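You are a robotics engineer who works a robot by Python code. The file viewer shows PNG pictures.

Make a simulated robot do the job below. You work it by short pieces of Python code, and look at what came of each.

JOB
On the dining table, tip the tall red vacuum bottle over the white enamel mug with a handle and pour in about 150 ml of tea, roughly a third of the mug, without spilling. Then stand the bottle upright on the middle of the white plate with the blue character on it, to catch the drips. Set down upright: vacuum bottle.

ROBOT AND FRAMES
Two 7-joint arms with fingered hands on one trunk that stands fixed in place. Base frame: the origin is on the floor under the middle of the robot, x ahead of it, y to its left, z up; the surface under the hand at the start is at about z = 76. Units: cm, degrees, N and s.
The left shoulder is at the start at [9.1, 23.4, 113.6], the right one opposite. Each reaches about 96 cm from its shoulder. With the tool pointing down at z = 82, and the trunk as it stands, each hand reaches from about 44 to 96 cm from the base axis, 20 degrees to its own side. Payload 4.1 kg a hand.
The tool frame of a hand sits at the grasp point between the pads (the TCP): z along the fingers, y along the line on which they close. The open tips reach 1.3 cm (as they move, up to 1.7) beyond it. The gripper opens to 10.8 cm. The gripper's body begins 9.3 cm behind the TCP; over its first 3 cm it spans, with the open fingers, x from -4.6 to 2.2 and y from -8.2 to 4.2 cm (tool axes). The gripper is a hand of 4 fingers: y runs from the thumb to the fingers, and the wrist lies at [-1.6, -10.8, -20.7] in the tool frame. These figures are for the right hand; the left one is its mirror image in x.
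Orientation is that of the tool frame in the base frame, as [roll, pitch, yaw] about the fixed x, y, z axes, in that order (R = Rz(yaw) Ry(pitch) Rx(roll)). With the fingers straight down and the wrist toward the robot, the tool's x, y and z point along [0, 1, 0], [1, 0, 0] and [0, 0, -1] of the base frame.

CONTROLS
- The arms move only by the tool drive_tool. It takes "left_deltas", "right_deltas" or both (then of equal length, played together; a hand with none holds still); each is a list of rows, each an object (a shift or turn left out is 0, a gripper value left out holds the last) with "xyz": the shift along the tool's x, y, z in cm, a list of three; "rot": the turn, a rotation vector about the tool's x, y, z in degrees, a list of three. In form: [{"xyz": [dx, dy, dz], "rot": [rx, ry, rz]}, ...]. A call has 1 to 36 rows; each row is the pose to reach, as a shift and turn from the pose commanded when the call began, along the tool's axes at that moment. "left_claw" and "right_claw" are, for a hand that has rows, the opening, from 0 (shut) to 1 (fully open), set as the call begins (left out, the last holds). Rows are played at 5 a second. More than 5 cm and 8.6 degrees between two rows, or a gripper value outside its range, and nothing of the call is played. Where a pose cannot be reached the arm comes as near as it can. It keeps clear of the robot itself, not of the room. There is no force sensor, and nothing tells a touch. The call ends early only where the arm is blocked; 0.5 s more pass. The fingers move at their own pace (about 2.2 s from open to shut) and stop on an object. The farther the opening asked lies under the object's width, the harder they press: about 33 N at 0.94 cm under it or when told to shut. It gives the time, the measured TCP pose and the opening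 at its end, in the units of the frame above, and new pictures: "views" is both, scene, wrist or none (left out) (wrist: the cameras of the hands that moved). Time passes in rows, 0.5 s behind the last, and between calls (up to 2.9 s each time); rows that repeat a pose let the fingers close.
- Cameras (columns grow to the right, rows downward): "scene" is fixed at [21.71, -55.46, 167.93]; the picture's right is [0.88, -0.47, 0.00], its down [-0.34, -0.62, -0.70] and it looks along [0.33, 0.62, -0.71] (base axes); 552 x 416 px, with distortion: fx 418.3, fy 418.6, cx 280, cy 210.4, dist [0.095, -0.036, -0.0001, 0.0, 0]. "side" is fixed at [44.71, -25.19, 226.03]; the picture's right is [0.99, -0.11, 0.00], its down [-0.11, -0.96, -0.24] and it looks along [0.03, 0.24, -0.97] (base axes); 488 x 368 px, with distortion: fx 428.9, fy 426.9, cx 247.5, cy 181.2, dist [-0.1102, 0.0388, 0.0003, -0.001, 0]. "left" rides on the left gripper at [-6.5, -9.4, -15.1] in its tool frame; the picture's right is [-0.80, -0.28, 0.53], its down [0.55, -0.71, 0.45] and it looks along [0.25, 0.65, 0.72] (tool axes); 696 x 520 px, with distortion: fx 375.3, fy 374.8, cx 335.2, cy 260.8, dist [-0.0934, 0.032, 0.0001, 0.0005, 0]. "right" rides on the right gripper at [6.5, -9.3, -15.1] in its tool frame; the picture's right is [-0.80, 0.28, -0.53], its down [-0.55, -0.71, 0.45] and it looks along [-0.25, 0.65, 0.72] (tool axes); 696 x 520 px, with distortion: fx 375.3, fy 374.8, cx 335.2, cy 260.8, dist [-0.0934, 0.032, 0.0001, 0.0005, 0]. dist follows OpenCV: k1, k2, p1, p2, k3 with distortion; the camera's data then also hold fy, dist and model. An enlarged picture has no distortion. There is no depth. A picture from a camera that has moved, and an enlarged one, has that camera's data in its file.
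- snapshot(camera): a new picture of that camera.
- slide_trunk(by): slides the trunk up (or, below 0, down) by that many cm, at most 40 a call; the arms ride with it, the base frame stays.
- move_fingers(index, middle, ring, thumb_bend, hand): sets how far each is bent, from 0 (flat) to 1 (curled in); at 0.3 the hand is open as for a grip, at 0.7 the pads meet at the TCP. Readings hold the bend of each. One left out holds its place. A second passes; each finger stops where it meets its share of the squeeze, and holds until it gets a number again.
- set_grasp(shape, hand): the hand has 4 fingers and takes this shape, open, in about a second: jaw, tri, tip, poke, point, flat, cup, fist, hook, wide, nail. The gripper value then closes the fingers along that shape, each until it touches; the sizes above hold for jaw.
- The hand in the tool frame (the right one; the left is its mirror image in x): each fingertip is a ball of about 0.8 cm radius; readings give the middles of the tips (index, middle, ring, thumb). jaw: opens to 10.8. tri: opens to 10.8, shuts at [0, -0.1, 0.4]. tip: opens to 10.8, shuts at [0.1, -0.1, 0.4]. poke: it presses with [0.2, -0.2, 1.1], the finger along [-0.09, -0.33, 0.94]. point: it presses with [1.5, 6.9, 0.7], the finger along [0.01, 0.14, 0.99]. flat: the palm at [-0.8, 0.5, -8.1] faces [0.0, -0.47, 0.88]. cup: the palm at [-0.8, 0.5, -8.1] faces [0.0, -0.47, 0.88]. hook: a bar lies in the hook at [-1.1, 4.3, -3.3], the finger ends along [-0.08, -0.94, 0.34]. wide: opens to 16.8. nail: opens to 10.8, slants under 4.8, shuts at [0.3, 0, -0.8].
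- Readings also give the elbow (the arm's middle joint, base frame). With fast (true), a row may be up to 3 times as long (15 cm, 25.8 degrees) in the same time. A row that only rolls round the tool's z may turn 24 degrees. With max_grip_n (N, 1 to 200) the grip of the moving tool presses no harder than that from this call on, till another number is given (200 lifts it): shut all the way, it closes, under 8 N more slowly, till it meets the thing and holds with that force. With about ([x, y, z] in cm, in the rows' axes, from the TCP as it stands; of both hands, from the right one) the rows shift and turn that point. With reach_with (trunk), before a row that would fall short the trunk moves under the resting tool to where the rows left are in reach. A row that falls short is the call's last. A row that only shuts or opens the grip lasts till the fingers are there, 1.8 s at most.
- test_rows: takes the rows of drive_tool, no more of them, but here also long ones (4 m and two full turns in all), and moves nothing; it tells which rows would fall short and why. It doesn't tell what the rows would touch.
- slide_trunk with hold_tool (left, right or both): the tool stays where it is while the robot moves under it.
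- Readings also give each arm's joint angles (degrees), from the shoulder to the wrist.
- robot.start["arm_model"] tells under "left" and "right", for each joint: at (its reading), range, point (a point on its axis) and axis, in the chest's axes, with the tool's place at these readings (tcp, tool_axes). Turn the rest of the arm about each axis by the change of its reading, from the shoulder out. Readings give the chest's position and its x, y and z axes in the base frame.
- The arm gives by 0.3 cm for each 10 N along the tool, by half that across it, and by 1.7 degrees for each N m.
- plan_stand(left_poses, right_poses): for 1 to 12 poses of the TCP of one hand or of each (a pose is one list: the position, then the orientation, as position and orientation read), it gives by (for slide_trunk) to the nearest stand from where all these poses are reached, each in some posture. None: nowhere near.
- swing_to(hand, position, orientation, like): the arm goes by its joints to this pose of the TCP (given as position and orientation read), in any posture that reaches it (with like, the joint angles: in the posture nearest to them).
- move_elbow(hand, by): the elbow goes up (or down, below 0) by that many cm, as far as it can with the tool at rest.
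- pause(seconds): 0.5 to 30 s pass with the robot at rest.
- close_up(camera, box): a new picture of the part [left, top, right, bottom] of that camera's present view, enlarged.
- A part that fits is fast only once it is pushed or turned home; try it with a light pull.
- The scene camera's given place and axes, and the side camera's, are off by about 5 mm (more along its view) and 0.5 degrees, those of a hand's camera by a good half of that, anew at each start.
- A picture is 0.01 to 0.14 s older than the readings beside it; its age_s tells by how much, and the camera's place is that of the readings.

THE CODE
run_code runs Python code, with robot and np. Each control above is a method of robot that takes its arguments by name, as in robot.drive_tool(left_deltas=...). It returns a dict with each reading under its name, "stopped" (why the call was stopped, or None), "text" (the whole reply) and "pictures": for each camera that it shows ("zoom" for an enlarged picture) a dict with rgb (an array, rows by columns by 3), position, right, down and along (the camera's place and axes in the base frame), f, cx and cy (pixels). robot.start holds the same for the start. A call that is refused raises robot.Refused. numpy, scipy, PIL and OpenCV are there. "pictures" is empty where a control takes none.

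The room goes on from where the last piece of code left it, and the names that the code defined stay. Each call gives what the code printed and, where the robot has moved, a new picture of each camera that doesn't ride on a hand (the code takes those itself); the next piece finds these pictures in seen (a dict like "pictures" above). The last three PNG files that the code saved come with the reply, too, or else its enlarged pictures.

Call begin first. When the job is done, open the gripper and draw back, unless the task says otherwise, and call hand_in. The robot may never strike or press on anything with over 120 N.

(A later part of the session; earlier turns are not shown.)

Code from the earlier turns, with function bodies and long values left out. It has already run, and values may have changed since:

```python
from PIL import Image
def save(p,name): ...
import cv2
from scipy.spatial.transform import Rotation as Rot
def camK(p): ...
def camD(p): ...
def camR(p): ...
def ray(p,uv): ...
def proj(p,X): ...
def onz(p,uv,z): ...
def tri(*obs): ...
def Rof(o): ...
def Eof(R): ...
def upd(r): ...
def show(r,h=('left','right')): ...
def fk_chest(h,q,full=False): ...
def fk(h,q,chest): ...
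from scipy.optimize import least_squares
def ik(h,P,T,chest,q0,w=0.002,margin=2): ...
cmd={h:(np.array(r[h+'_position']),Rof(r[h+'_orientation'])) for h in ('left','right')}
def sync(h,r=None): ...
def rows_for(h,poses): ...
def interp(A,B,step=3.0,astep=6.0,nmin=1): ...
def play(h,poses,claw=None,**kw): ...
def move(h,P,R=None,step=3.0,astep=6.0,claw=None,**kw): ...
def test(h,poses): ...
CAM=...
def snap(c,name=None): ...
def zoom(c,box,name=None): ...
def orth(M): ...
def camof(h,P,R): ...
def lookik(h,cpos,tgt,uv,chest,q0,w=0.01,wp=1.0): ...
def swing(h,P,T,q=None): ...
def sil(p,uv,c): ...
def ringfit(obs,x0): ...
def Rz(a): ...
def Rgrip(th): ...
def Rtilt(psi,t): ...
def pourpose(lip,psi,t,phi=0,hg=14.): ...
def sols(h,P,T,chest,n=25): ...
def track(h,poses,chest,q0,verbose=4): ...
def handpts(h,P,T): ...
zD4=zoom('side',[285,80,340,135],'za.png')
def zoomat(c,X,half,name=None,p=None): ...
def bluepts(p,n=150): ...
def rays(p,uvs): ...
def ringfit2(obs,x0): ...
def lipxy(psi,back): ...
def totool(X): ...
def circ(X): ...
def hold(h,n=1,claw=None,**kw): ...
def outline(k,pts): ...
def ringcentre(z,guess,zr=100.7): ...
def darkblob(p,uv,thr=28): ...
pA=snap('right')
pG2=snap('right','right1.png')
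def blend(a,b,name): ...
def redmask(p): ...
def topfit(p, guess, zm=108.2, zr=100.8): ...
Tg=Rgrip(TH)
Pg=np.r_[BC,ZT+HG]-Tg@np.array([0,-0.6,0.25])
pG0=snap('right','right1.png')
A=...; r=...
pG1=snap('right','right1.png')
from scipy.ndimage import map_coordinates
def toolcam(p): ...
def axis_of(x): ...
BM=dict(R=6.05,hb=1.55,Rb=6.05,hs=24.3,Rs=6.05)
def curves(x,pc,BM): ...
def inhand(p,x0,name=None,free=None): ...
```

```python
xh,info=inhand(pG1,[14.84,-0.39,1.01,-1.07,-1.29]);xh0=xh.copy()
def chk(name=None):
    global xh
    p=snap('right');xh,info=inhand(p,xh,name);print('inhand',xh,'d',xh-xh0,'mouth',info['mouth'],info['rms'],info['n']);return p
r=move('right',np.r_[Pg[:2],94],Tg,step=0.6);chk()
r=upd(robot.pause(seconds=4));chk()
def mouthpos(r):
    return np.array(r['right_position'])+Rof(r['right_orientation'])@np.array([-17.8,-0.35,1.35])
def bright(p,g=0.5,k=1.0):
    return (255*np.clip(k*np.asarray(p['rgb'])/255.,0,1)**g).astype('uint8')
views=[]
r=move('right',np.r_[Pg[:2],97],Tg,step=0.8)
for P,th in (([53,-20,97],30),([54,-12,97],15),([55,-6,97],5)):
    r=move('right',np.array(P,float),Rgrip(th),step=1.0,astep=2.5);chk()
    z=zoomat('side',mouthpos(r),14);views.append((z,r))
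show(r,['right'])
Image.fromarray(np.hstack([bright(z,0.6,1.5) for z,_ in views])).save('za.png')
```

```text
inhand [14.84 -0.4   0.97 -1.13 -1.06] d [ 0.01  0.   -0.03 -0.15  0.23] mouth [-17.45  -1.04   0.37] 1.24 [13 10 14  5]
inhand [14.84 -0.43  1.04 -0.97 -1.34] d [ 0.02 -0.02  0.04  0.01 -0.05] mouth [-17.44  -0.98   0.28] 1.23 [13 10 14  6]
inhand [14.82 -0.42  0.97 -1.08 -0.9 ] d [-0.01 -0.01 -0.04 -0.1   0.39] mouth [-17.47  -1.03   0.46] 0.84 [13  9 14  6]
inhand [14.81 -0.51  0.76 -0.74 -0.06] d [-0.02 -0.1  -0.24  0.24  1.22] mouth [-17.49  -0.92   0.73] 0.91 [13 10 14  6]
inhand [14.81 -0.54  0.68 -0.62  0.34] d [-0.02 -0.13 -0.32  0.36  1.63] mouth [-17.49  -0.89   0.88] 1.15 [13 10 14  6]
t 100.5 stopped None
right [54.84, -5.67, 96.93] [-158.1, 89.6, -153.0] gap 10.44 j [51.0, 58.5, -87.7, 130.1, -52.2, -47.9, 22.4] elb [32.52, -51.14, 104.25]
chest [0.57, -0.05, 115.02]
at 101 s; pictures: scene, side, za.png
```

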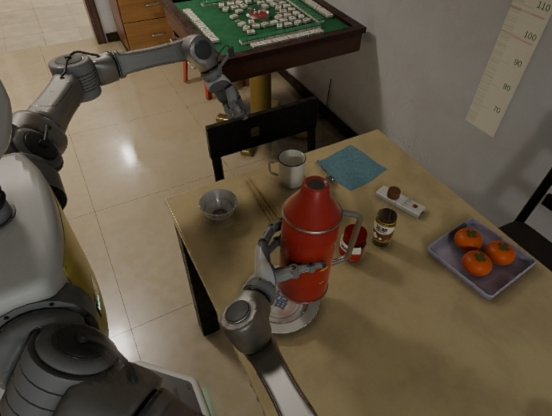

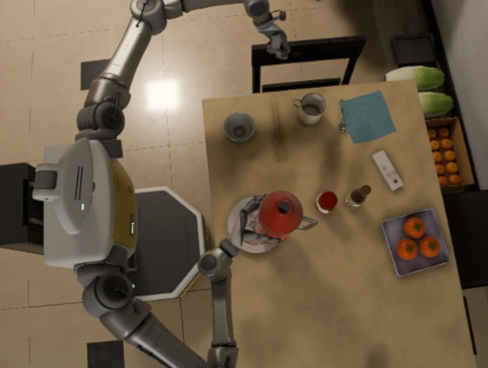

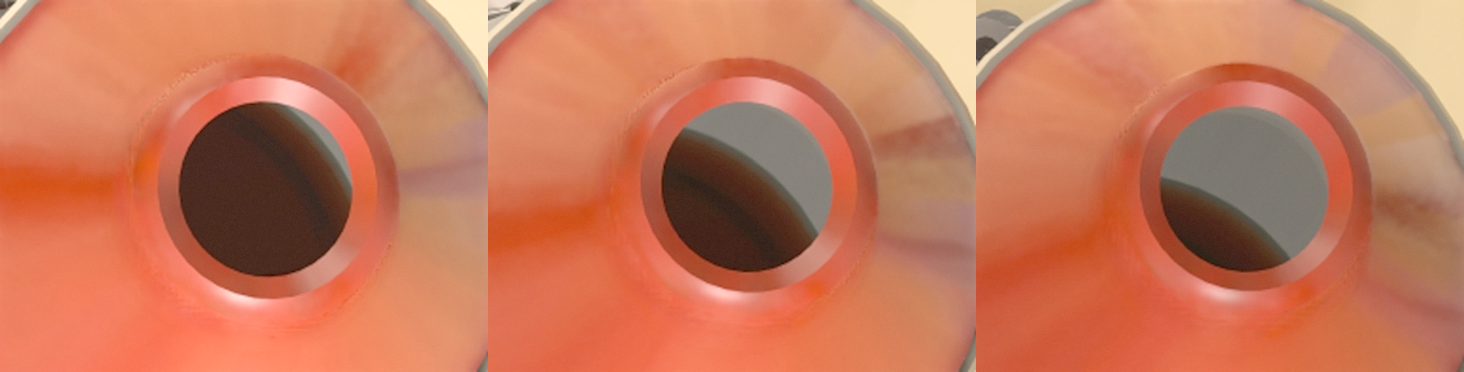

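```python
edge=[[(278,104),(305,128),(330,160),(350,192)],[(682-488,127),(725-488,140),(765-488,170),(795-488,202),(815-488,232)],[(1163-976,178),(1205-976,190),(1250-976,220),(1287-976,257)]]
corner=[[(240,112),(280,143),(310,185),(328,225)],[(675-488,177),(715-488,192),(750-488,222),(775-488,255)],[]]
mcen=[(266,189),(747-488,187),(1243-976,189)]
leans=[2.4+.4,2.4+1.2,2.4+1.6]
def fitlevel(E):
    def f(x):
        out=[]
        for (z,rr),pts,mc,ln in zip(views,E,mcen,leans):
            Tm=Rof(rr['right_orientation']);a=Tm@np.array([-1,0.005,np.radians(ln)]);a/=np.linalg.norm(a)
            Mo=onz(z,mc,mouthpos(rr)[2]-0.3);c=Mo-a*x[0]
            for u in pts:
                X=onz(z,u,c[2]);v=X-c;out.append(np.linalg.norm(v-a*(v@a))-x[1])
        return np.array(out)
    s=least_squares(f,[22,5]);return s.x,s.fun
print('surface',fitlevel(edge));print('floor',fitlevel(corner))
```

```text
surface (array([20.16,  4.82]), array([-0.01, -0.04, -0.08, -0.04,  0.01,  0.12,  0.08,  0.09,  0.12, -0.21, -0.09, -0.03,  0.1 ]))
floor (array([27.23,  5.2 ]), array([ 0.08,  0.06, -0.03, -0.1 , -0.15,  0.03,  0.05,  0.05]))
at 101 s; pictures: none, as the robot has not moved
```

```python
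BIAS=np.array([0.1,-0.05,0.45,-1.2,-3.2])   # tracker reading minus truth
def bottle_in_tool(x):
    y=np.array(x)-BIAS;a=axis_of(y);ey=np.array([0,1.,0]);ey-=a*(ey@a);ey/=np.linalg.norm(ey)
    return y[:3],np.array([ey,np.cross(a,ey),a]).T   # base point, axes (x: finger side, z: up the bottle)
Bp,BR=bottle_in_tool(xh);print(Bp,BR,Bp+BR[:,2]*32.3,'top cam says',(onz(views[2][0],mcen[2],114.4)-np.array(r['right_position']))@Rof(r['right_orientation']))
prof=[(0,6.1),(1,6.3),(6,6.1),(12,6.1),(18,6.1),(24.6,6.4),(26,5.7),(27,4.95),(28,4.2),(29,3.45),(29.6,3.0),(31,2.8),(32,2.6),(32.3,2.2)]
ang=np.radians(np.arange(0,360,10))
cloud=np.array([[rr*np.cos(a),rr*np.sin(a),h] for h,rr in prof for a in ang])
ha=np.radians(-90-27)
cloud_h=np.array([[rr*np.cos(ha),rr*np.sin(ha),h] for rr,h in [(7,5),(9,4.6),(11.2,4.6),(11.4,10),(11.7,15),(11.9,21),(9,23)]])
def bpose(lip,psi,t,phi=3):
    u=np.array([np.cos(np.radians(psi)),np.sin(np.radians(psi)),0]);Rt=Rtilt(psi,t)
    RB=Rt@Rz(psi+phi);base=np.array(lip)-Rt@(2.2*u+np.array([0,0,32.3]))
    T=RB@BR.T;return base-T@Bp,T
OBJ=dict(mug=(74.86,35.1,4.45,85.6),jar=(74.3,0,4.1,85),vin=(85,0.2,3.2,96),plate=(49.8,-4.2,10.1,78.6),bowl=(47.7,30.7,5.7,82.7))
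hcloud=np.array([[x,y,z] for x in (-4,2) for y,z in ((8.3,-4),(7.5,-1),(6.5,1),(4,-9),(-8,0),(-6,-6))]+[[9,-9.3,-15.1],[6.5,-12,-15.1]])
def clear(P,T):
    X=np.vstack([P+(Bp+np.vstack([cloud,cloud_h])@BR.T)@T.T,P+hcloud@T.T]);o={'table':X[:,2].min()-76}
    for k,(x,y,rr,zt) in OBJ.items():
        d=np.hypot(X[:,0]-x,X[:,1]-y)-rr
        if k=='mug': d=np.where(d<0,np.maximum(0,-d-0.4),d)
        o[k]=np.hypot(np.maximum(d,0),np.maximum(X[:,2]-zt,0)).min()
    return {k:round(float(v),1) for k,v in o.items()}
def Lof(t):
    a=76+3.2+32.3*np.cos(np.radians(t))+4.1*np.sin(np.radians(t));b=89.0
    return 0.5*(a+b+np.sqrt((a-b)**2+1.0))
PSI=65;BACK=1.8
def ppose(t,dl=(0,0,0)): return bpose(np.r_[lipxy(PSI,BACK),Lof(t)]+dl,PSI,t)
start=bpose([63.5,11,117],PSI,0)
path=interp(cmd['right'],(np.array([56,-2,99.5]),Rgrip(-2)),1,2.5);path+=interp(path[-1],start,1,2.5);n1=len(path);path+=interp(start,ppose(45),1,2.5)
for i in list(range(0,len(path),4))+[len(path)-1]: print(i,path[i][0],clear(*path[i]))
for t in (55,65,70,75,80,85,90,95,100): print(t,round(Lof(t),1),ppose(t)[0],clear(*ppose(t)))
print(test('right',[start]+[ppose(t) for t in (45,60,75,85,90,95,100,103)]))
```

```text
[14.71 -0.49  0.23] [[ 0.01 -0.06 -1.  ]
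 [ 1.    0.    0.01]
 [-0.   -1.    0.06]] [-17.53  -0.16   2.23] top cam says [-17.48  -0.37   1.67]
0 [55.2 -5.2 97.5] {'table': 6.4, 'mug': 34.4, 'jar': 9.1, 'vin': 17.5, 'plate': 3.9, 'bowl': 25.2}
4 [56.  -2.  99.5] {'table': 8.4, 'mug': 31.2, 'jar': 7.8, 'vin': 16.6, 'plate': 6.0, 'bowl': 22.5}
8 [57.61  1.36 99.46] {'table': 8.5, 'mug': 27.4, 'jar': 5.9, 'vin': 14.9, 'plate': 6.1, 'bowl': 19.9}
12 [59.22  4.71 99.43] {'table': 8.6, 'mug': 23.7, 'jar': 4.6, 'vin': 13.4, 'plate': 6.1, 'bowl': 17.5}
16 [60.83  8.07 99.39] {'table': 8.7, 'mug': 20.0, 'jar': 4.3, 'vin': 12.2, 'plate': 6.2, 'bowl': 15.5}
20 [62.23 10.98 98.79] {'table': 7.7, 'mug': 17.9, 'jar': 4.2, 'vin': 11.4, 'plate': 6.5, 'bowl': 14.4}
24 [63.4  13.44 97.63] {'table': 6.0, 'mug': 15.7, 'jar': 4.1, 'vin': 10.7, 'plate': 6.9, 'bowl': 14.1}
28 [64.57 15.9  96.47] {'table': 4.7, 'mug': 13.0, 'jar': 4.2, 'vin': 10.4, 'plate': 7.6, 'bowl': 12.5}
32 [65.74 18.35 95.3 ] {'table': 3.8, 'mug': 10.4, 'jar': 4.7, 'vin': 10.5, 'plate': 8.7, 'bowl': 11.0}
36 [66.92 20.81 94.14] {'table': 3.4, 'mug': 7.7, 'jar': 5.4, 'vin': 10.5, 'plate': 10.2, 'bowl': 9.9}
37 [67.21 21.43 93.85] {'table': 3.4, 'mug': 6.9, 'jar': 5.6, 'vin': 10.6, 'plate': 10.6, 'bowl': 9.7}
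55 101.1 [66.48 19.87 92.57] {'table': 3.4, 'mug': 6.6, 'jar': 4.4, 'vin': 10.5, 'plate': 8.7, 'bowl': 8.9}
65 96.6 [65.96 18.74 90.89] {'table': 3.4, 'mug': 4.7, 'jar': 4.0, 'vin': 10.5, 'plate': 6.5, 'bowl': 8.4}
70 94.1 [65.77 18.35 89.93] {'table': 3.4, 'mug': 3.7, 'jar': 3.9, 'vin': 10.5, 'plate': 5.4, 'bowl': 8.3}
75 91.6 [65.64 18.07 88.91] {'table': 3.5, 'mug': 2.7, 'jar': 4.0, 'vin': 10.5, 'plate': 4.5, 'bowl': 7.5}
80 89.4 [65.57 17.92 88.26] {'table': 3.9, 'mug': 1.7, 'jar': 4.1, 'vin': 10.5, 'plate': 4.0, 'bowl': 7.0}
85 89.1 [65.56 17.89 89.46] {'table': 5.2, 'mug': 1.8, 'jar': 4.6, 'vin': 10.6, 'plate': 5.2, 'bowl': 7.4}
90 89.0 [65.6  17.98 90.97] {'table': 6.9, 'mug': 2.2, 'jar': 5.7, 'vin': 10.7, 'plate': 7.3, 'bowl': 8.1}
95 89.0 [65.7  18.19 92.48] {'table': 8.1, 'mug': 2.6, 'jar': 7.4, 'vin': 10.8, 'plate': 9.9, 'bowl': 8.8}
100 89.0 [65.86 18.53 93.98] {'table': 9.4, 'mug': 2.9, 'jar': 9.3, 'vin': 11.4, 'plate': 12.5, 'bowl': 9.7}
every row is in reach
right fingertips at the last pose, as now bent (base frame): [[65.0, 16.8, 88.8], [65.9, 18.4, 88.9], [66.2, 20.2, 88.5], [67.1, 20.9, 101.4]]
at 101 s; pictures: scene, side
```

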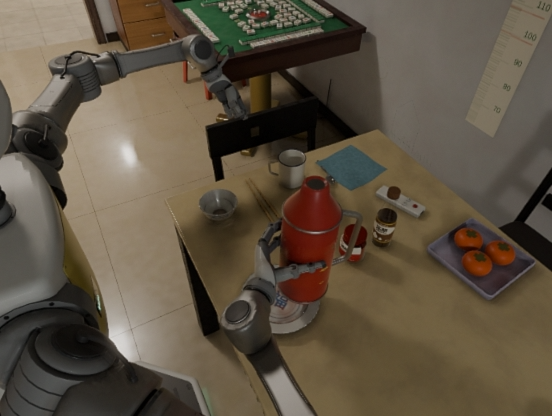

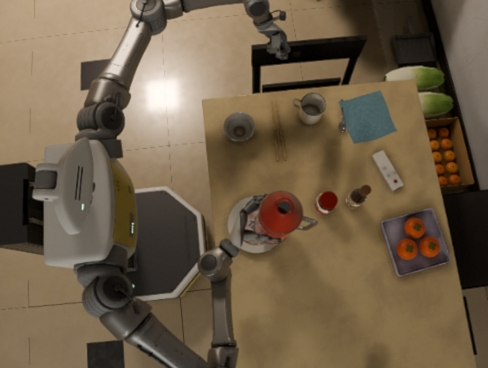

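```python
def ease(A,B,step=1.0,astep=2.0):
    n=len(interp(A,B,step,astep));n=int(np.ceil(n*1.35))+1
    s=np.linspace(0,1,n+1)[1:];a=0.25
    def prof_(s):
        v=1/(1-a)
        return np.where(s<a,v*s*s/(2*a),np.where(s>1-a,1-v*(1-s)**2/(2*a),v*(s-a/2)))
    rv=Rot.from_matrix(A[1].T@B[1]).as_rotvec()
    return [(A[0]+(np.array(B[0])-A[0])*k,A[1]@Rot.from_rotvec(rv*k).as_matrix()) for k in prof_(s)]
def glide(P,T,step=1.0,astep=2.0,h='right'): return play(h,ease(cmd[h],(np.array(P,float),T),step,astep))
r=glide([56,-2,99.5],Rgrip(-2));r=glide(*start);chk();show(r,['right'])
mid=interp(start,ppose(45),100,100,nmin=2)[0]
r=glide(*mid);chk();print(r['right_fingertips'])
if np.abs(xh-xh0)[3:].max()<5:
    r=glide(*ppose(45));chk('right1.png');print(r['right_fingertips']);show(r,['right']);print(cmd['right'][0])
pl=snap('left','left1.png')
```

```text
inhand [14.85 -0.63  0.39 -0.19  1.58] d [ 0.03 -0.22 -0.61  0.79  2.87] mouth [-17.43  -0.74   1.28] 1.28 [13 10 14  6]
t 107.9 stopped None
right [61.51, 9.84, 99.16] [5.5, 86.6, -16.2] gap 10.44 j [60.9, 17.0, -85.3, 106.3, -34.2, -87.1, 3.3] elb [42.4, -25.7, 97.83]
chest [0.58, 0.19, 115.26]
inhand [14.88 -0.52  0.34 -0.74  1.99] d [ 0.05 -0.12 -0.66  0.24  3.28] mouth [-17.4   -0.94   1.46] 1.34 [12 10 14  6]
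[[0.85, 6.35, 0.27], [-0.89, 5.76, 0.47], [-2.69, 5.84, 0.18], [-0.87, -7.03, -0.12]]
inhand [14.92 -0.27  0.44 -1.52  1.97] d [ 0.09  0.14 -0.56 -0.54  3.26] mouth [-17.35  -1.12   1.55] 1.27 [13 10 15  6]
[[0.85, 6.35, 0.27], [-0.91, 5.88, 0.53], [-2.77, 5.93, 0.18], [-0.81, -6.93, -0.05]]
t 116.1 stopped None
right [67.17, 21.5, 93.62] [-89.9, 45.7, -110.2] gap 10.45 j [75.3, -1.2, -85.5, 80.0, 6.4, -84.7, -28.5] elb [43.42, -11.63, 103.9]
chest [0.63, 0.34, 115.09]
[67.21 21.43 93.85]
at 116 s; pictures: scene, side, right1.png, left1.png
```

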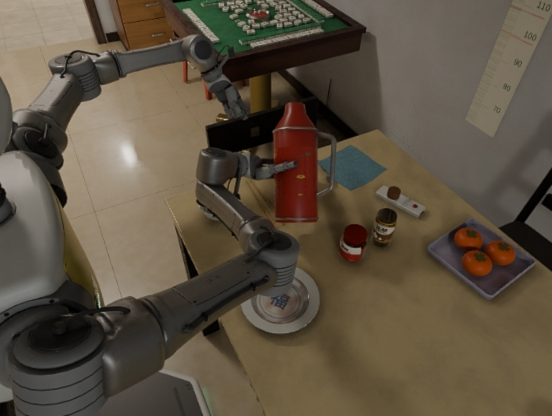

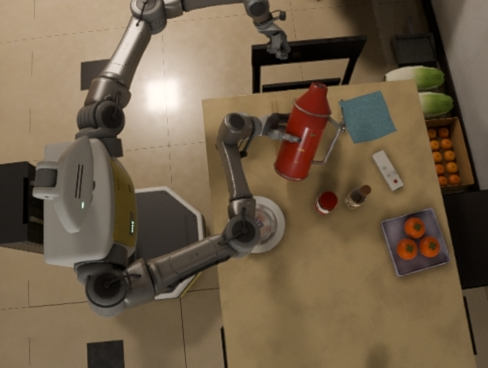

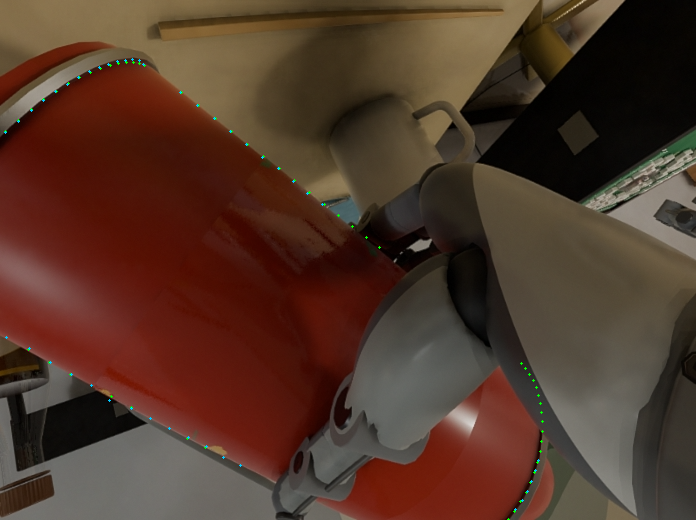

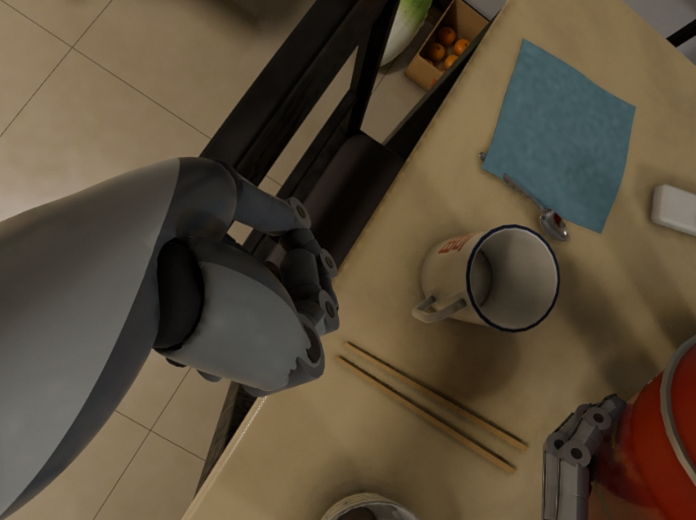

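```python
BIAS=np.array([0.1,-0.05,0.45,-1.2,-2.6])
Bp,BR=bottle_in_tool(xh);print(Bp,Bp+BR[:,2]*32.3)
def tiltto(t0,t1,dl=(0,0,0),rate=1.5):
    n=int(np.ceil(abs(t1-t0)/rate*1.35))+1;s=np.linspace(0,1,n+1)[1:];a=.25;v=1/(1-a)
    k=np.where(s<a,v*s*s/(2*a),np.where(s>1-a,1-v*(1-s)**2/(2*a),v*(s-a/2)))
    return play('right',[ppose(t0+(t1-t0)*x,dl) for x in k])
r=glide(*ppose(45,(0,0,0.5)));r=tiltto(45,68,(0,0,0.5));chk();print(r['right_fingertips']);show(r,['right'])
pl=snap('left','left1.png')
lip=np.r_[lipxy(PSI,BACK),Lof(68)+.5]
zl=zoomat('left',lip+[0,0,1],60,'za.png',pl);zd_=zoomat('side',lip,26,'zb.png');print(lip)
```

```text
[14.82 -0.22 -0.01] [-17.38  -0.4    2.56]
inhand [14.91 -0.03  0.74 -1.93  0.96] d [ 0.08  0.38 -0.26 -0.95  2.25] mouth [-17.37  -1.12   1.28] 1.69 [12 10 15  6]
[[0.76, 6.36, 0.25], [-1.02, 5.97, 0.49], [-2.82, 6.02, 0.1], [-0.82, -6.76, 0.0]]
t 122.1 stopped None
right [65.76, 18.67, 90.78] [-91.2, 21.7, -110.0] gap 10.48 j [80.1, -0.9, -90.2, 81.8, 24.3, -92.2, -42.5] elb [44.18, -10.76, 106.62]
chest [0.63, 0.46, 115.09]
[74.1  33.47 95.64]
at 122 s; pictures: scene, side, left1.png, za.png, zb.png
```

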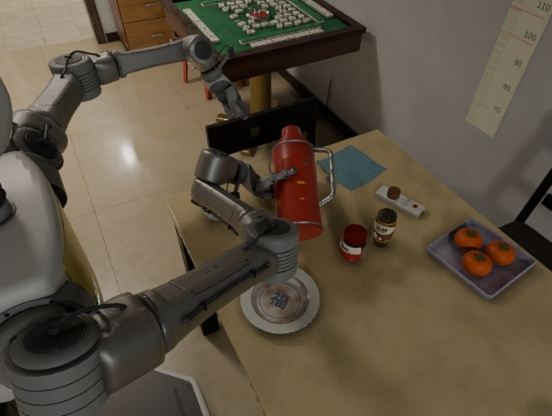

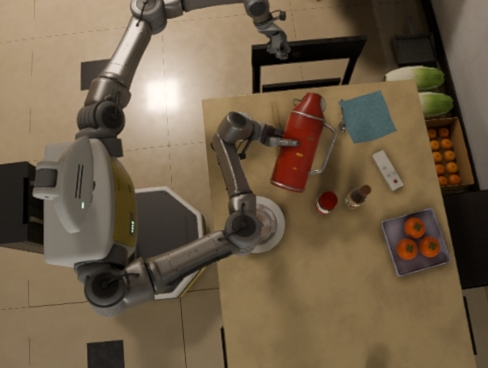

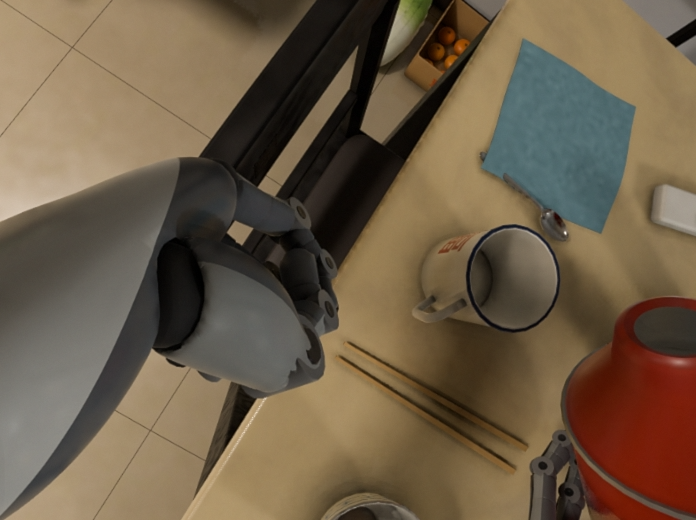

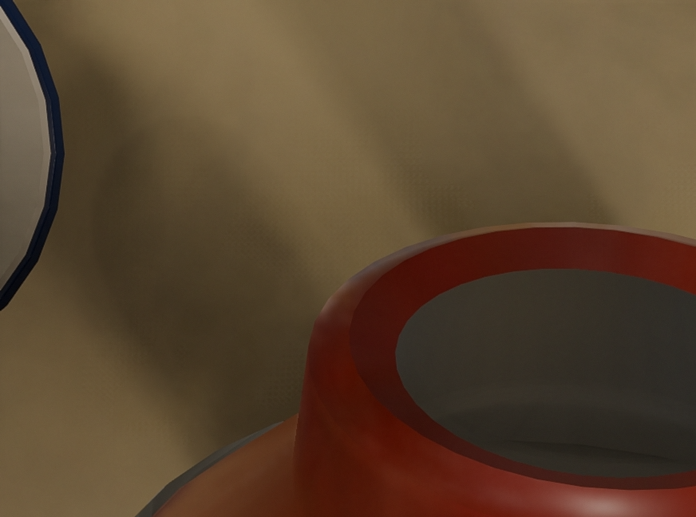

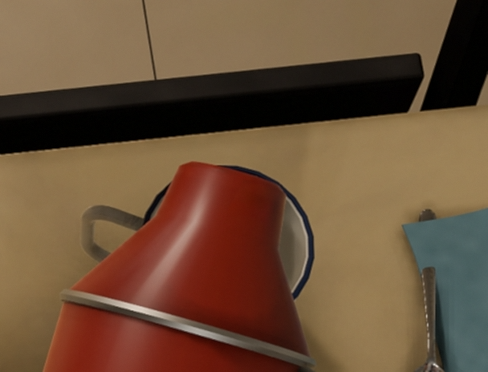

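```python
def mouthfit(obs,c0,a):
    def f(c):
        out=[]
        for p,uvs,s,R_ in obs:
            o,d=rays(p,uvs);cc=c-a*s
            e1=np.cross(a,[0,0,1.]);e1/=np.linalg.norm(e1);e2=np.cross(a,e1);an=np.radians(np.arange(0,360,1.))
            U=proj(p,cc+R_*(np.cos(an)[:,None]*e1+np.sin(an)[:,None]*e2))
            for u in uvs:
                i=np.argmin(np.linalg.norm(U-u,axis=1));tn=U[(i+1)%360]-U[i-1];tn/=np.linalg.norm(tn);w=u-U[i]
                out.append((w[0]*tn[1]-w[1]*tn[0])/p['f']*np.linalg.norm(cc-o))
        return np.array(out)
    s=least_squares(f,c0);return s.x,s.fun
Pm=np.array(r['right_position']);Tm=Rof(r['right_orientation'])
Bq,BRq=bottle_in_tool(xh);a=Tm@BRq[:,2];c0=Pm+Tm@(Bq+BRq[:,2]*32.3)
inn=[(396,355),(410,315),(450,287),(520,270),(600,270),(680,288),(410,393),(450,430),(520,460),(600,476),(680,474)]
out=[(351,340),(375,285),(440,245),(560,226),(680,240),(380,400),(450,450),(540,478),(640,488)]
c,res=mouthfit([(zl,inn,0.33,1.75),(zl,out,0,2.2)],c0,a);print(c0,c,res)
c2,res=mouthfit([(zl,inn,0.33,1.75),(zl,out,0,2.2),(zd_,[(190,161),(240,172),(280,188)],0,2.2)],c0,a);print(c2,res)
dn=np.array([0,0,-1.]);dn-=a*(dn@a);dn/=np.linalg.norm(dn);print('lip',c+2.2*dn,c2+2.2*dn,'tilt',np.degrees(np.arccos(a[2])),'in tool',(c2-Pm)@Tm)
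print('side check',proj(zd_,[c,c2,[74.86,35.1,85.57]]),ringfit2([(zD4,bluepts(zD4))],[75,35,85.5,4.3]) if False else circ(np.array([onz(zD4,u,85.57) for u in bluepts(zD4)])))
zm=zoomat('left',[74.86,35.1,83],70,'za.png',pl);print('mug now',circ(np.array([onz(zm,u,85.57) for u in bluepts(zm)])))
```

```text
[73.42 32.98 97.54] [73.21 33.   97.68] [-0.01 -0.03 -0.02  0.    0.    0.    0.    0.    0.02  0.   -0.02  0.01  0.04  0.02  0.   -0.02 -0.01 -0.03  0.    0.02]
[73.11 33.24 97.9 ] [-0.02 -0.03 -0.01  0.02  0.03  0.05 -0.01 -0.    0.03  0.02  0.02  0.01  0.05  0.04  0.04  0.03 -0.01 -0.02  0.02  0.05  0.02  0.05  0.08]
lip [73.55 33.76 95.64] [73.45 34.   95.86] tilt 67.69371090205324 in tool [-17.69  -0.66   1.91]
side check [[234.91 181.49]
 [232.76 175.01]
 [224.49 244.48]] (array([74.96, 35.06]), np.float64(4.284624545082736))
mug now (array([74.75, 34.96]), np.float64(4.36980123923679))
at 122 s; pictures: za.png
```

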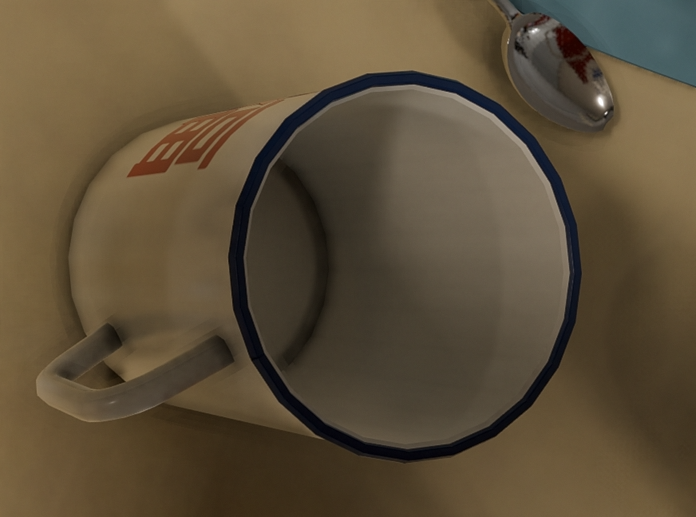

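```python
DL=np.array([0.5,-0.5,0.3])
BOX=[445,200,675,372]
ZS=np.arange(76.3,84,0.05)
def wallprofile(z,mc=None):
    mc=np.array([74.75,34.96]) if mc is None else mc
    o=np.array(z['position']);az=np.arctan2(mc[1]-o[1],mc[0]-o[0]);im=cv2.GaussianBlur(np.asarray(z['rgb']).astype(float),(0,0),1.0)
    A=az+np.radians(np.arange(-40,41,4))
    X=np.array([[mc[0]+4.13*np.cos(a),mc[1]+4.13*np.sin(a),h] for h in ZS for a in A]);U=proj(z,X)
    C=np.stack([map_coordinates(im[...,k],[U[:,1],U[:,0]],order=1) for k in range(3)],-1).reshape(len(ZS),len(A),3)
    return C
def floorcol(z):
    mc=np.array([74.75,34.96]);o=np.array(z['position']);az=np.arctan2(mc[1]-o[1],mc[0]-o[0])
    X=[[mc[0]+rr*np.cos(a),mc[1]+rr*np.sin(a),76.3] for rr in (2.2,2.6,3.0,3.4) for a in az+np.radians(np.arange(-25,26,5))];U=proj(z,X).round().astype(int)
    return np.asarray(z['rgb']).astype(float)[U[:,1],U[:,0]].mean(0)
def chroma(C): return (C[...,0]-C[...,2])/(C[...,0]+C[...,2]+1)
def look():
    rr=robot.close_up(camera='left',box=BOX);return rr['pictures']['zoom']
z0=look();print(floorcol(z0),chroma(floorcol(z0)),np.median(chroma(wallprofile(z0)),1)[::15])
ref=chroma(floorcol(z0));tcur=68
r=glide(*ppose(68,DL))
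for t in (72,75,77,79):
    r=tiltto(tcur,t,DL,1.0);tcur=t;z=look();fc=floorcol(z);w=chroma(wallprofile(z));print(t,r['clock'],fc,chroma(fc),np.percentile(w,98))
    if chroma(fc)>ref+0.06 or np.percentile(w,98)>0.4:
        save(z,'zc.png');r=tiltto(tcur,tcur-6,DL,3);tcur-=6;print('FLOW');break
save(z,'za.png');chk('right1.png');show(r,['right'])
```

```text
[56.16 48.95 36.89] 0.2049299178347028 [0.23 0.2  0.19 0.18 0.18 0.17 0.16 0.16 0.16 0.16 0.15]
72 125.1 [53.7  46.64 34.91] 0.20973877758052248 0.22623401347204233
75 126.8 [53.57 46.55 34.93] 0.2082275266632809 0.2243941830548182
77 128.1 [56.07 48.7  36.73] 0.20620305306518055 0.22255630631555787
79 129.4 [55.11 47.91 36.02] 0.20720276270350274 0.22445164089903552
inhand [14.85 -0.26  0.62 -0.46  1.23] d [ 0.02  0.15 -0.38  0.52  2.52] mouth [-17.44  -0.52   1.32] 1.54 [11  7 15  6]
t 129.4 stopped None
right [66.08, 17.7, 88.45] [-92.1, 10.6, -110.2] gap 10.48 j [86.1, -2.4, -97.2, 78.7, 37.5, -90.8, -44.9] elb [44.07, -8.8, 109.66]
chest [0.72, 0.39, 114.95]
at 129 s; pictures: scene, side, za.png, right1.png
```

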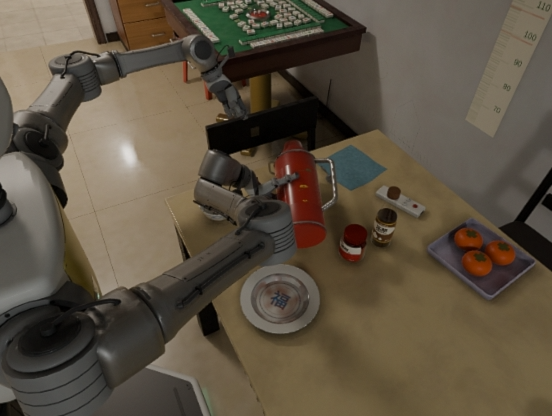

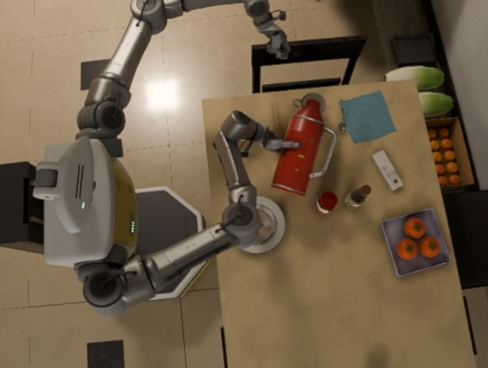

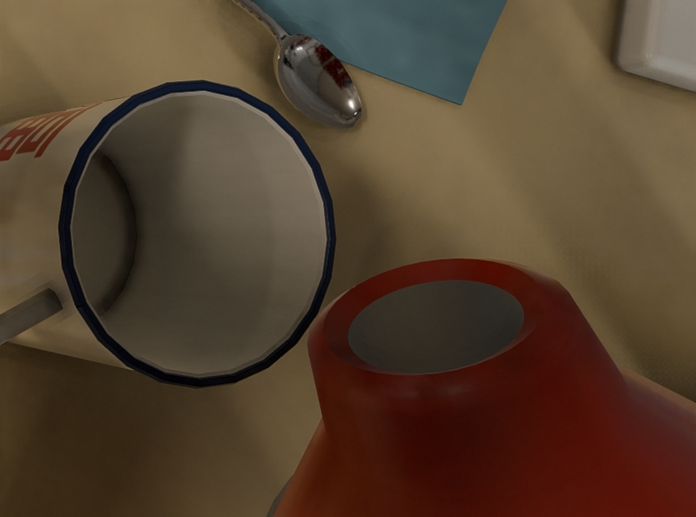

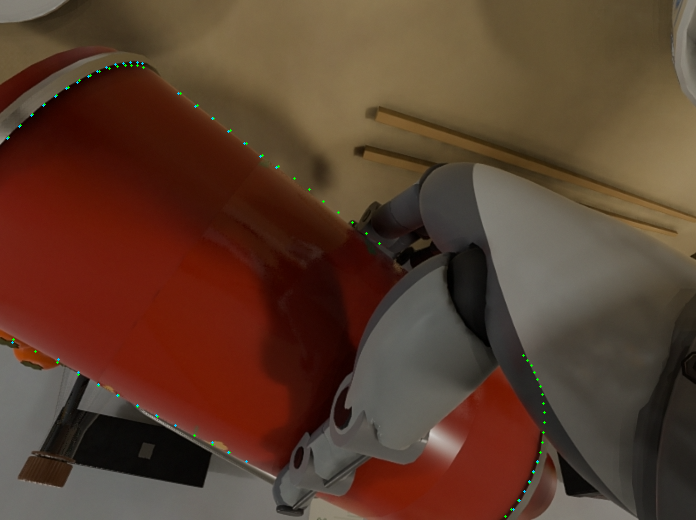

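```python
Pm=np.array(r['right_position']);Tm=Rof(r['right_orientation'])
Bq,BRq=bottle_in_tool(xh);a=Tm@BRq[:,2];c0=Pm+Tm@(Bq+BRq[:,2]*32.3)
inn=[(348,338),(362,310),(400,289),(450,279),(500,288),(523,312),(510,343),(470,366),(420,374),(370,365)]
out=[(326,342),(345,298),(400,268),(460,259),(520,272),(543,305)]
c,res=mouthfit([(z,inn,0.33,1.75),(z,out,0,2.2)],c0,a);print(c0,c,res)
dn=np.array([0,0,-1.]);dn-=a*(dn@a);dn/=np.linalg.norm(dn);lipm=c+2.2*dn
mc=circ(np.array([onz(z,u,85.57) for u in bluepts(z)]))[0]
u=np.array([np.cos(np.radians(PSI)),np.sin(np.radians(PSI))]);print('lip',lipm,'mug',mc,'along',(lipm[:2]-mc)@u,'left',(lipm[:2]-mc)@[-u[1],u[0]],'tilt',np.degrees(np.arccos(a[2])),'az',np.degrees(np.arctan2(a[1],a[0])))
zd_=zoomat('side',lipm,26)
im=np.asarray(zd_['rgb']).astype('uint8').copy()
e1=np.cross(a,[0,0,1.]);e1/=np.linalg.norm(e1);e2=np.cross(a,e1)
for s_,R_ in ((0,2.2),(2.75,3.0),(7.6,6.35)):
    for uu in proj(zd_,c-a*s_+R_*(np.cos(ang)[:,None]*e1+np.sin(ang)[:,None]*e2)): cv2.circle(im,(int(uu[0]),int(uu[1])),1,(0,255,0),-1)
Image.fromarray(im).save('zb.png')
```

```text
[74.21 33.07 91.38] [73.88 32.95 91.89] [ 0.   -0.05 -0.05 -0.07 -0.02  0.01 -0.03 -0.06 -0.03 -0.    0.03  0.06 -0.01 -0.01  0.04  0.03]
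lip [74.03 33.28 89.72] mug [74.77 34.98] along -1.8531710908701244 left -0.04795895210617665 tilt 80.29678810502823 az 65.94582414228309
at 129 s; pictures: zb.png
```

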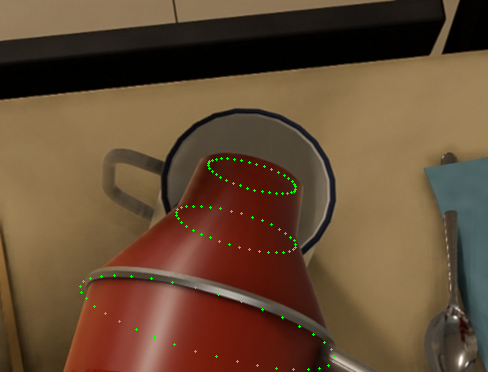

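```python
DL=DL+np.r_[0.3*u,-0.1]
def interior_frac(z):
    mc=np.array([74.75,34.96]);U=proj(z,[[mc[0]+3.85*np.cos(a),mc[1]+3.85*np.sin(a),85.5] for a in ang])
    m=np.zeros(z['rgb'].shape[:2],'uint8');cv2.fillPoly(m,[U.round().astype(np.int32)],1)
    im=cv2.GaussianBlur(np.asarray(z['rgb']).astype(float),(0,0),1.0);ch_=chroma(im)
    notred=im[...,1]>0.35*im[...,0]
    return float(((ch_>0.31)&notred&(m>0)).sum()/m.sum())
print(interior_frac(z))
frames=[]
t=79
while t<99:
    t+=1
    r=play('right',[ppose(t-.5,DL),ppose(t,DL)]);tcur=t
    z=look();fr=interior_frac(z);fc=floorcol(z);frames.append((t,r['clock'],z));print(t,r['clock'],round(fr,4),fc,round(chroma(fc),3))
    if fr>0.004 or chroma(fc)>ref+0.05:
        z=look();frames.append((t,r['clock'],z))
        r=play('right',[ppose(t-k,DL) for k in (1.5,3.5,5)]);tcur=t-5;print('FLOW');break
else:
    r=play('right',[ppose(t-k,DL) for k in (1.5,3.5,5)]);tcur=t-5
r=upd(robot.pause(seconds=1));z=look();save(z,'zb.png')
Image.fromarray(np.vstack([np.hstack([bright(f[2],0.8,1.3)[40:440,40:600] for f in fs]) for fs in (frames[-4:-2],frames[-2:])])).save('za.png')
chk();show(r,['right'])
```

```text
0.009101555277052985
80 130.3 0.0092 [55.48 48.16 36.23] 0.208
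FLOW
Traceback (most recent call last):
  File "code49", line 22, in <module>
    Image.fromarray(np.vstack([np.hstack([bright(f[2],0.8,1.3)[40:440,40:600] for f in fs]) for fs in (frames[-4:-2],frames[-2:])])).save('za.png')
                               ~~~~~~~~~^^^^^^^^^^^^^^^^^^^^^^^^^^^^^^^^^^^^^^^^^^^^^^^^^^^
ValueError: need at least one array to concatenate
at 132 s; pictures: scene, side, zb.png
```

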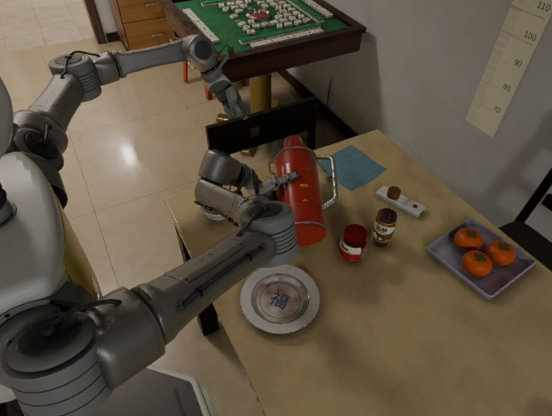

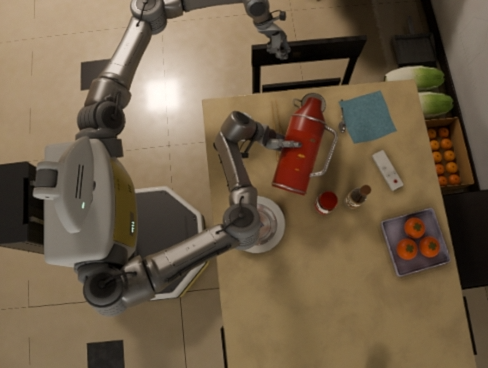

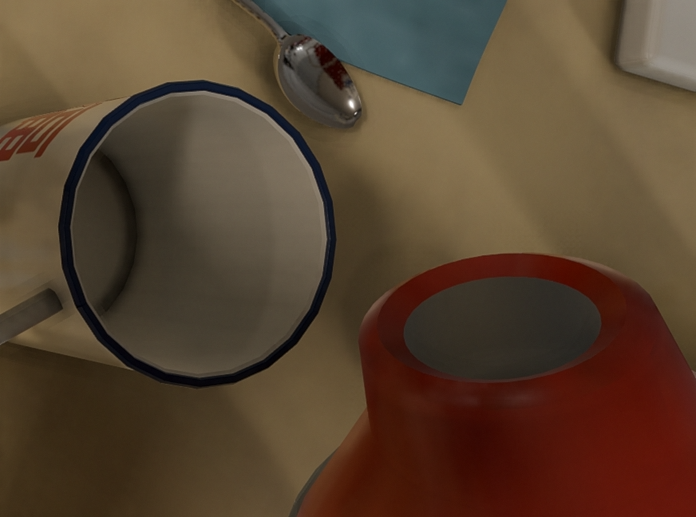

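```python
def teamask(z):
    mc=np.array([74.75,34.96]);U=proj(z,[[mc[0]+3.85*np.cos(a),mc[1]+3.85*np.sin(a),85.5] for a in ang])
    m=np.zeros(z['rgb'].shape[:2],'uint8');cv2.fillPoly(m,[U.round().astype(np.int32)],1)
    im=cv2.GaussianBlur(np.asarray(z['rgb']).astype(float),(0,0),1.0);ch_=chroma(im)
    return (ch_>0.31)&(im[...,1]>0.35*im[...,0])&(m>0),m
base=cv2.dilate((teamask(z)[0]|teamask(frames[0][2])[0]).astype('uint8'),np.ones((9,9),'uint8'))>0
def interior_frac(z):
    k,m=teamask(z);return float((k&~base).sum()/m.sum())
def montage(fs,name='za.png'):
    ims=[bright(f[2],0.8,1.3)[40:440,40:600] for f in fs]
    while len(ims)%2: ims.append(ims[0]*0)
    Image.fromarray(np.vstack([np.hstack(ims[i:i+2]) for i in range(0,len(ims),2)])).save(name)
def back(t,d=5):
    global tcur
    r=play('right',[ppose(t-k*d/5,DL) for k in (1.5,3.5,5)]);tcur=t-d;return r
r=tiltto(tcur,80,DL,1.0);t=80;frames=[]
while t<99:
    t+=1
    r=play('right',[ppose(t-.5,DL),ppose(t,DL)]);tcur=t
    z=look();fr=interior_frac(z);fc=floorcol(z);frames.append((t,r['clock'],z));print(t,r['clock'],round(fr,4),fc,round(chroma(fc),3))
    if fr>0.004 or chroma(fc)>ref+0.05:
        print('FLOW');break
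r=back(t)
r=upd(robot.pause(seconds=1));z=look();save(z,'zb.png')
montage(frames[-4:])
chk();show(r,['right'])
```

```text
81 135.4 0.0008 [51.18 44.27 33.02] 0.213
82 136.3 0.0006 [53.59 46.3  34.75] 0.211
83 137.2 0.0025 [51.14 44.32 33.16] 0.211
84 138.1 0.0016 [56.5  49.11 36.95] 0.207
85 139.0 0.0024 [54.66 47.48 35.61] 0.209
86 139.9 0.0036 [52.41 45.18 33.98] 0.211
87 141.2 0.0043 [57.8  50.3  37.95] 0.205
FLOW
inhand [14.89 -0.26  0.85 -0.55  0.57] d [ 0.06  0.15 -0.15  0.43  1.86] mouth [-17.41  -0.57   1.17] 1.39 [13  7 15  6]
t 143.8 stopped None
right [66.11, 17.82, 88.68] [-92.4, 7.3, -110.5] gap 10.48 j [87.2, -3.6, -97.1, 76.8, 40.4, -91.5, -47.9] elb [43.92, -8.27, 109.97]
chest [0.63, 0.4, 114.84]
at 145 s; pictures: scene, side, zb.png, za.png
```

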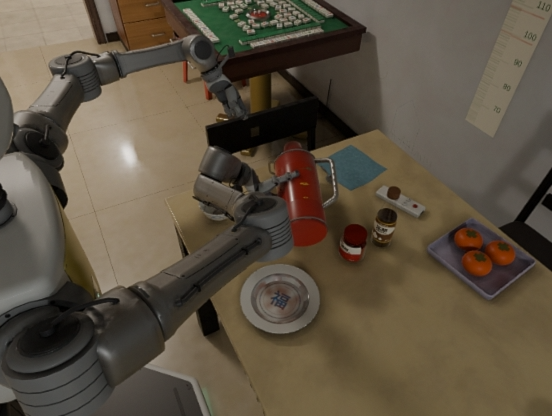

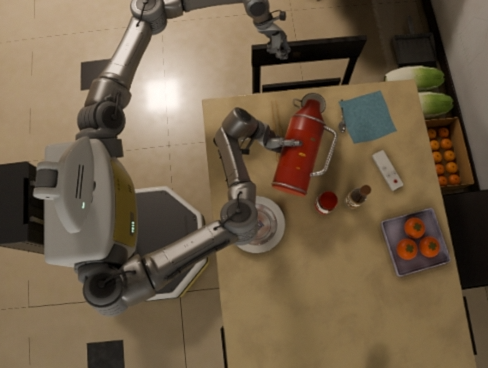

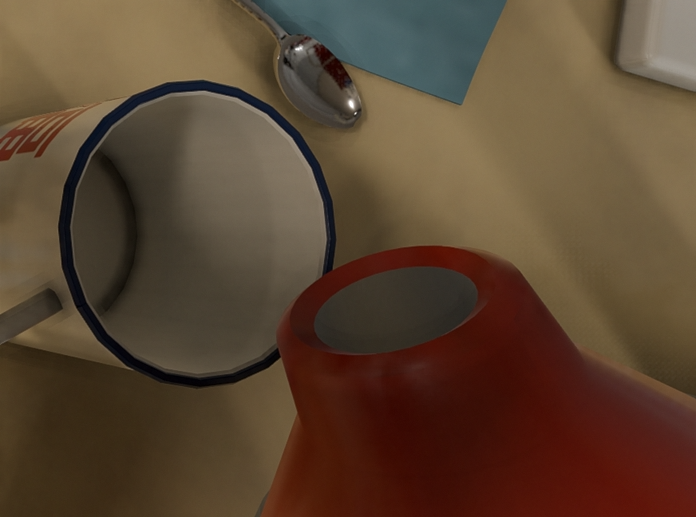

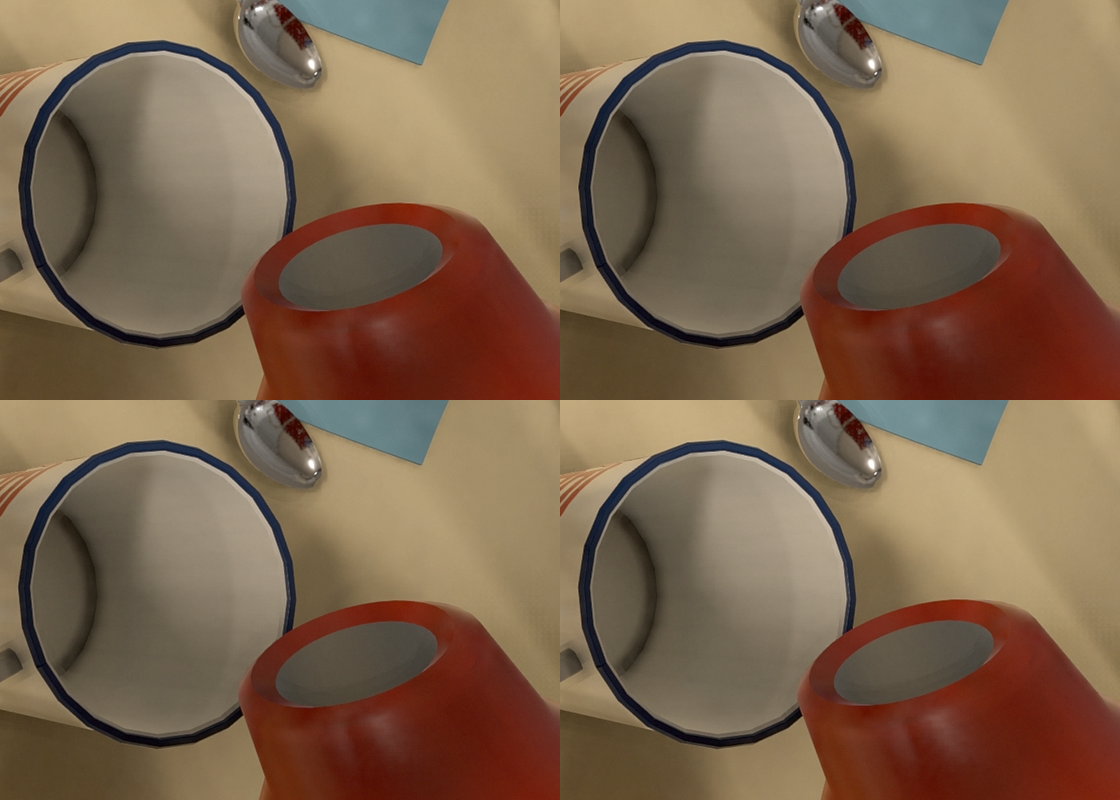

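```python
base[:,258:]=True
r=tiltto(tcur,87,DL,1.0);t=87;frames=[]
while t<99:
    t+=1
    r=play('right',[ppose(t-.5,DL),ppose(t,DL)]);tcur=t
    z=look();fr=interior_frac(z);fc=floorcol(z);frames.append((t,r['clock'],z));print(t,r['clock'],round(fr,4),fc,round(chroma(fc),3))
    if fr>0.004 or chroma(fc)>ref+0.05:
        print('FLOW');break
r=back(t)
r=upd(robot.pause(seconds=1));z=look();save(z,'zb.png')
montage(frames[-4:])
chk();show(r,['right'])
```

```text
88 147.7 0.0002 [54.86 47.64 35.8 ] 0.208
89 149.0 0.0 [56.18 48.73 36.68] 0.208
90 150.2 0.0 [58.59 50.89 38.45] 0.205
91 151.4 0.0117 [57.05 49.75 37.43] 0.205
FLOW
inhand [14.88 -0.11  0.97 -1.16  0.32] d [ 0.05  0.29 -0.03 -0.18  1.61] mouth [-17.41  -0.77   1.15] 1.3 [13  7 15  6]
t 154.0 stopped None
right [66.1, 17.87, 89.71] [-92.8, 3.5, -110.5] gap 10.48 j [88.5, -4.1, -96.1, 75.9, 43.2, -93.2, -51.8] elb [43.67, -7.65, 110.86]
chest [0.63, 0.41, 114.84]
at 155 s; pictures: scene, side, zb.png, za.png
```

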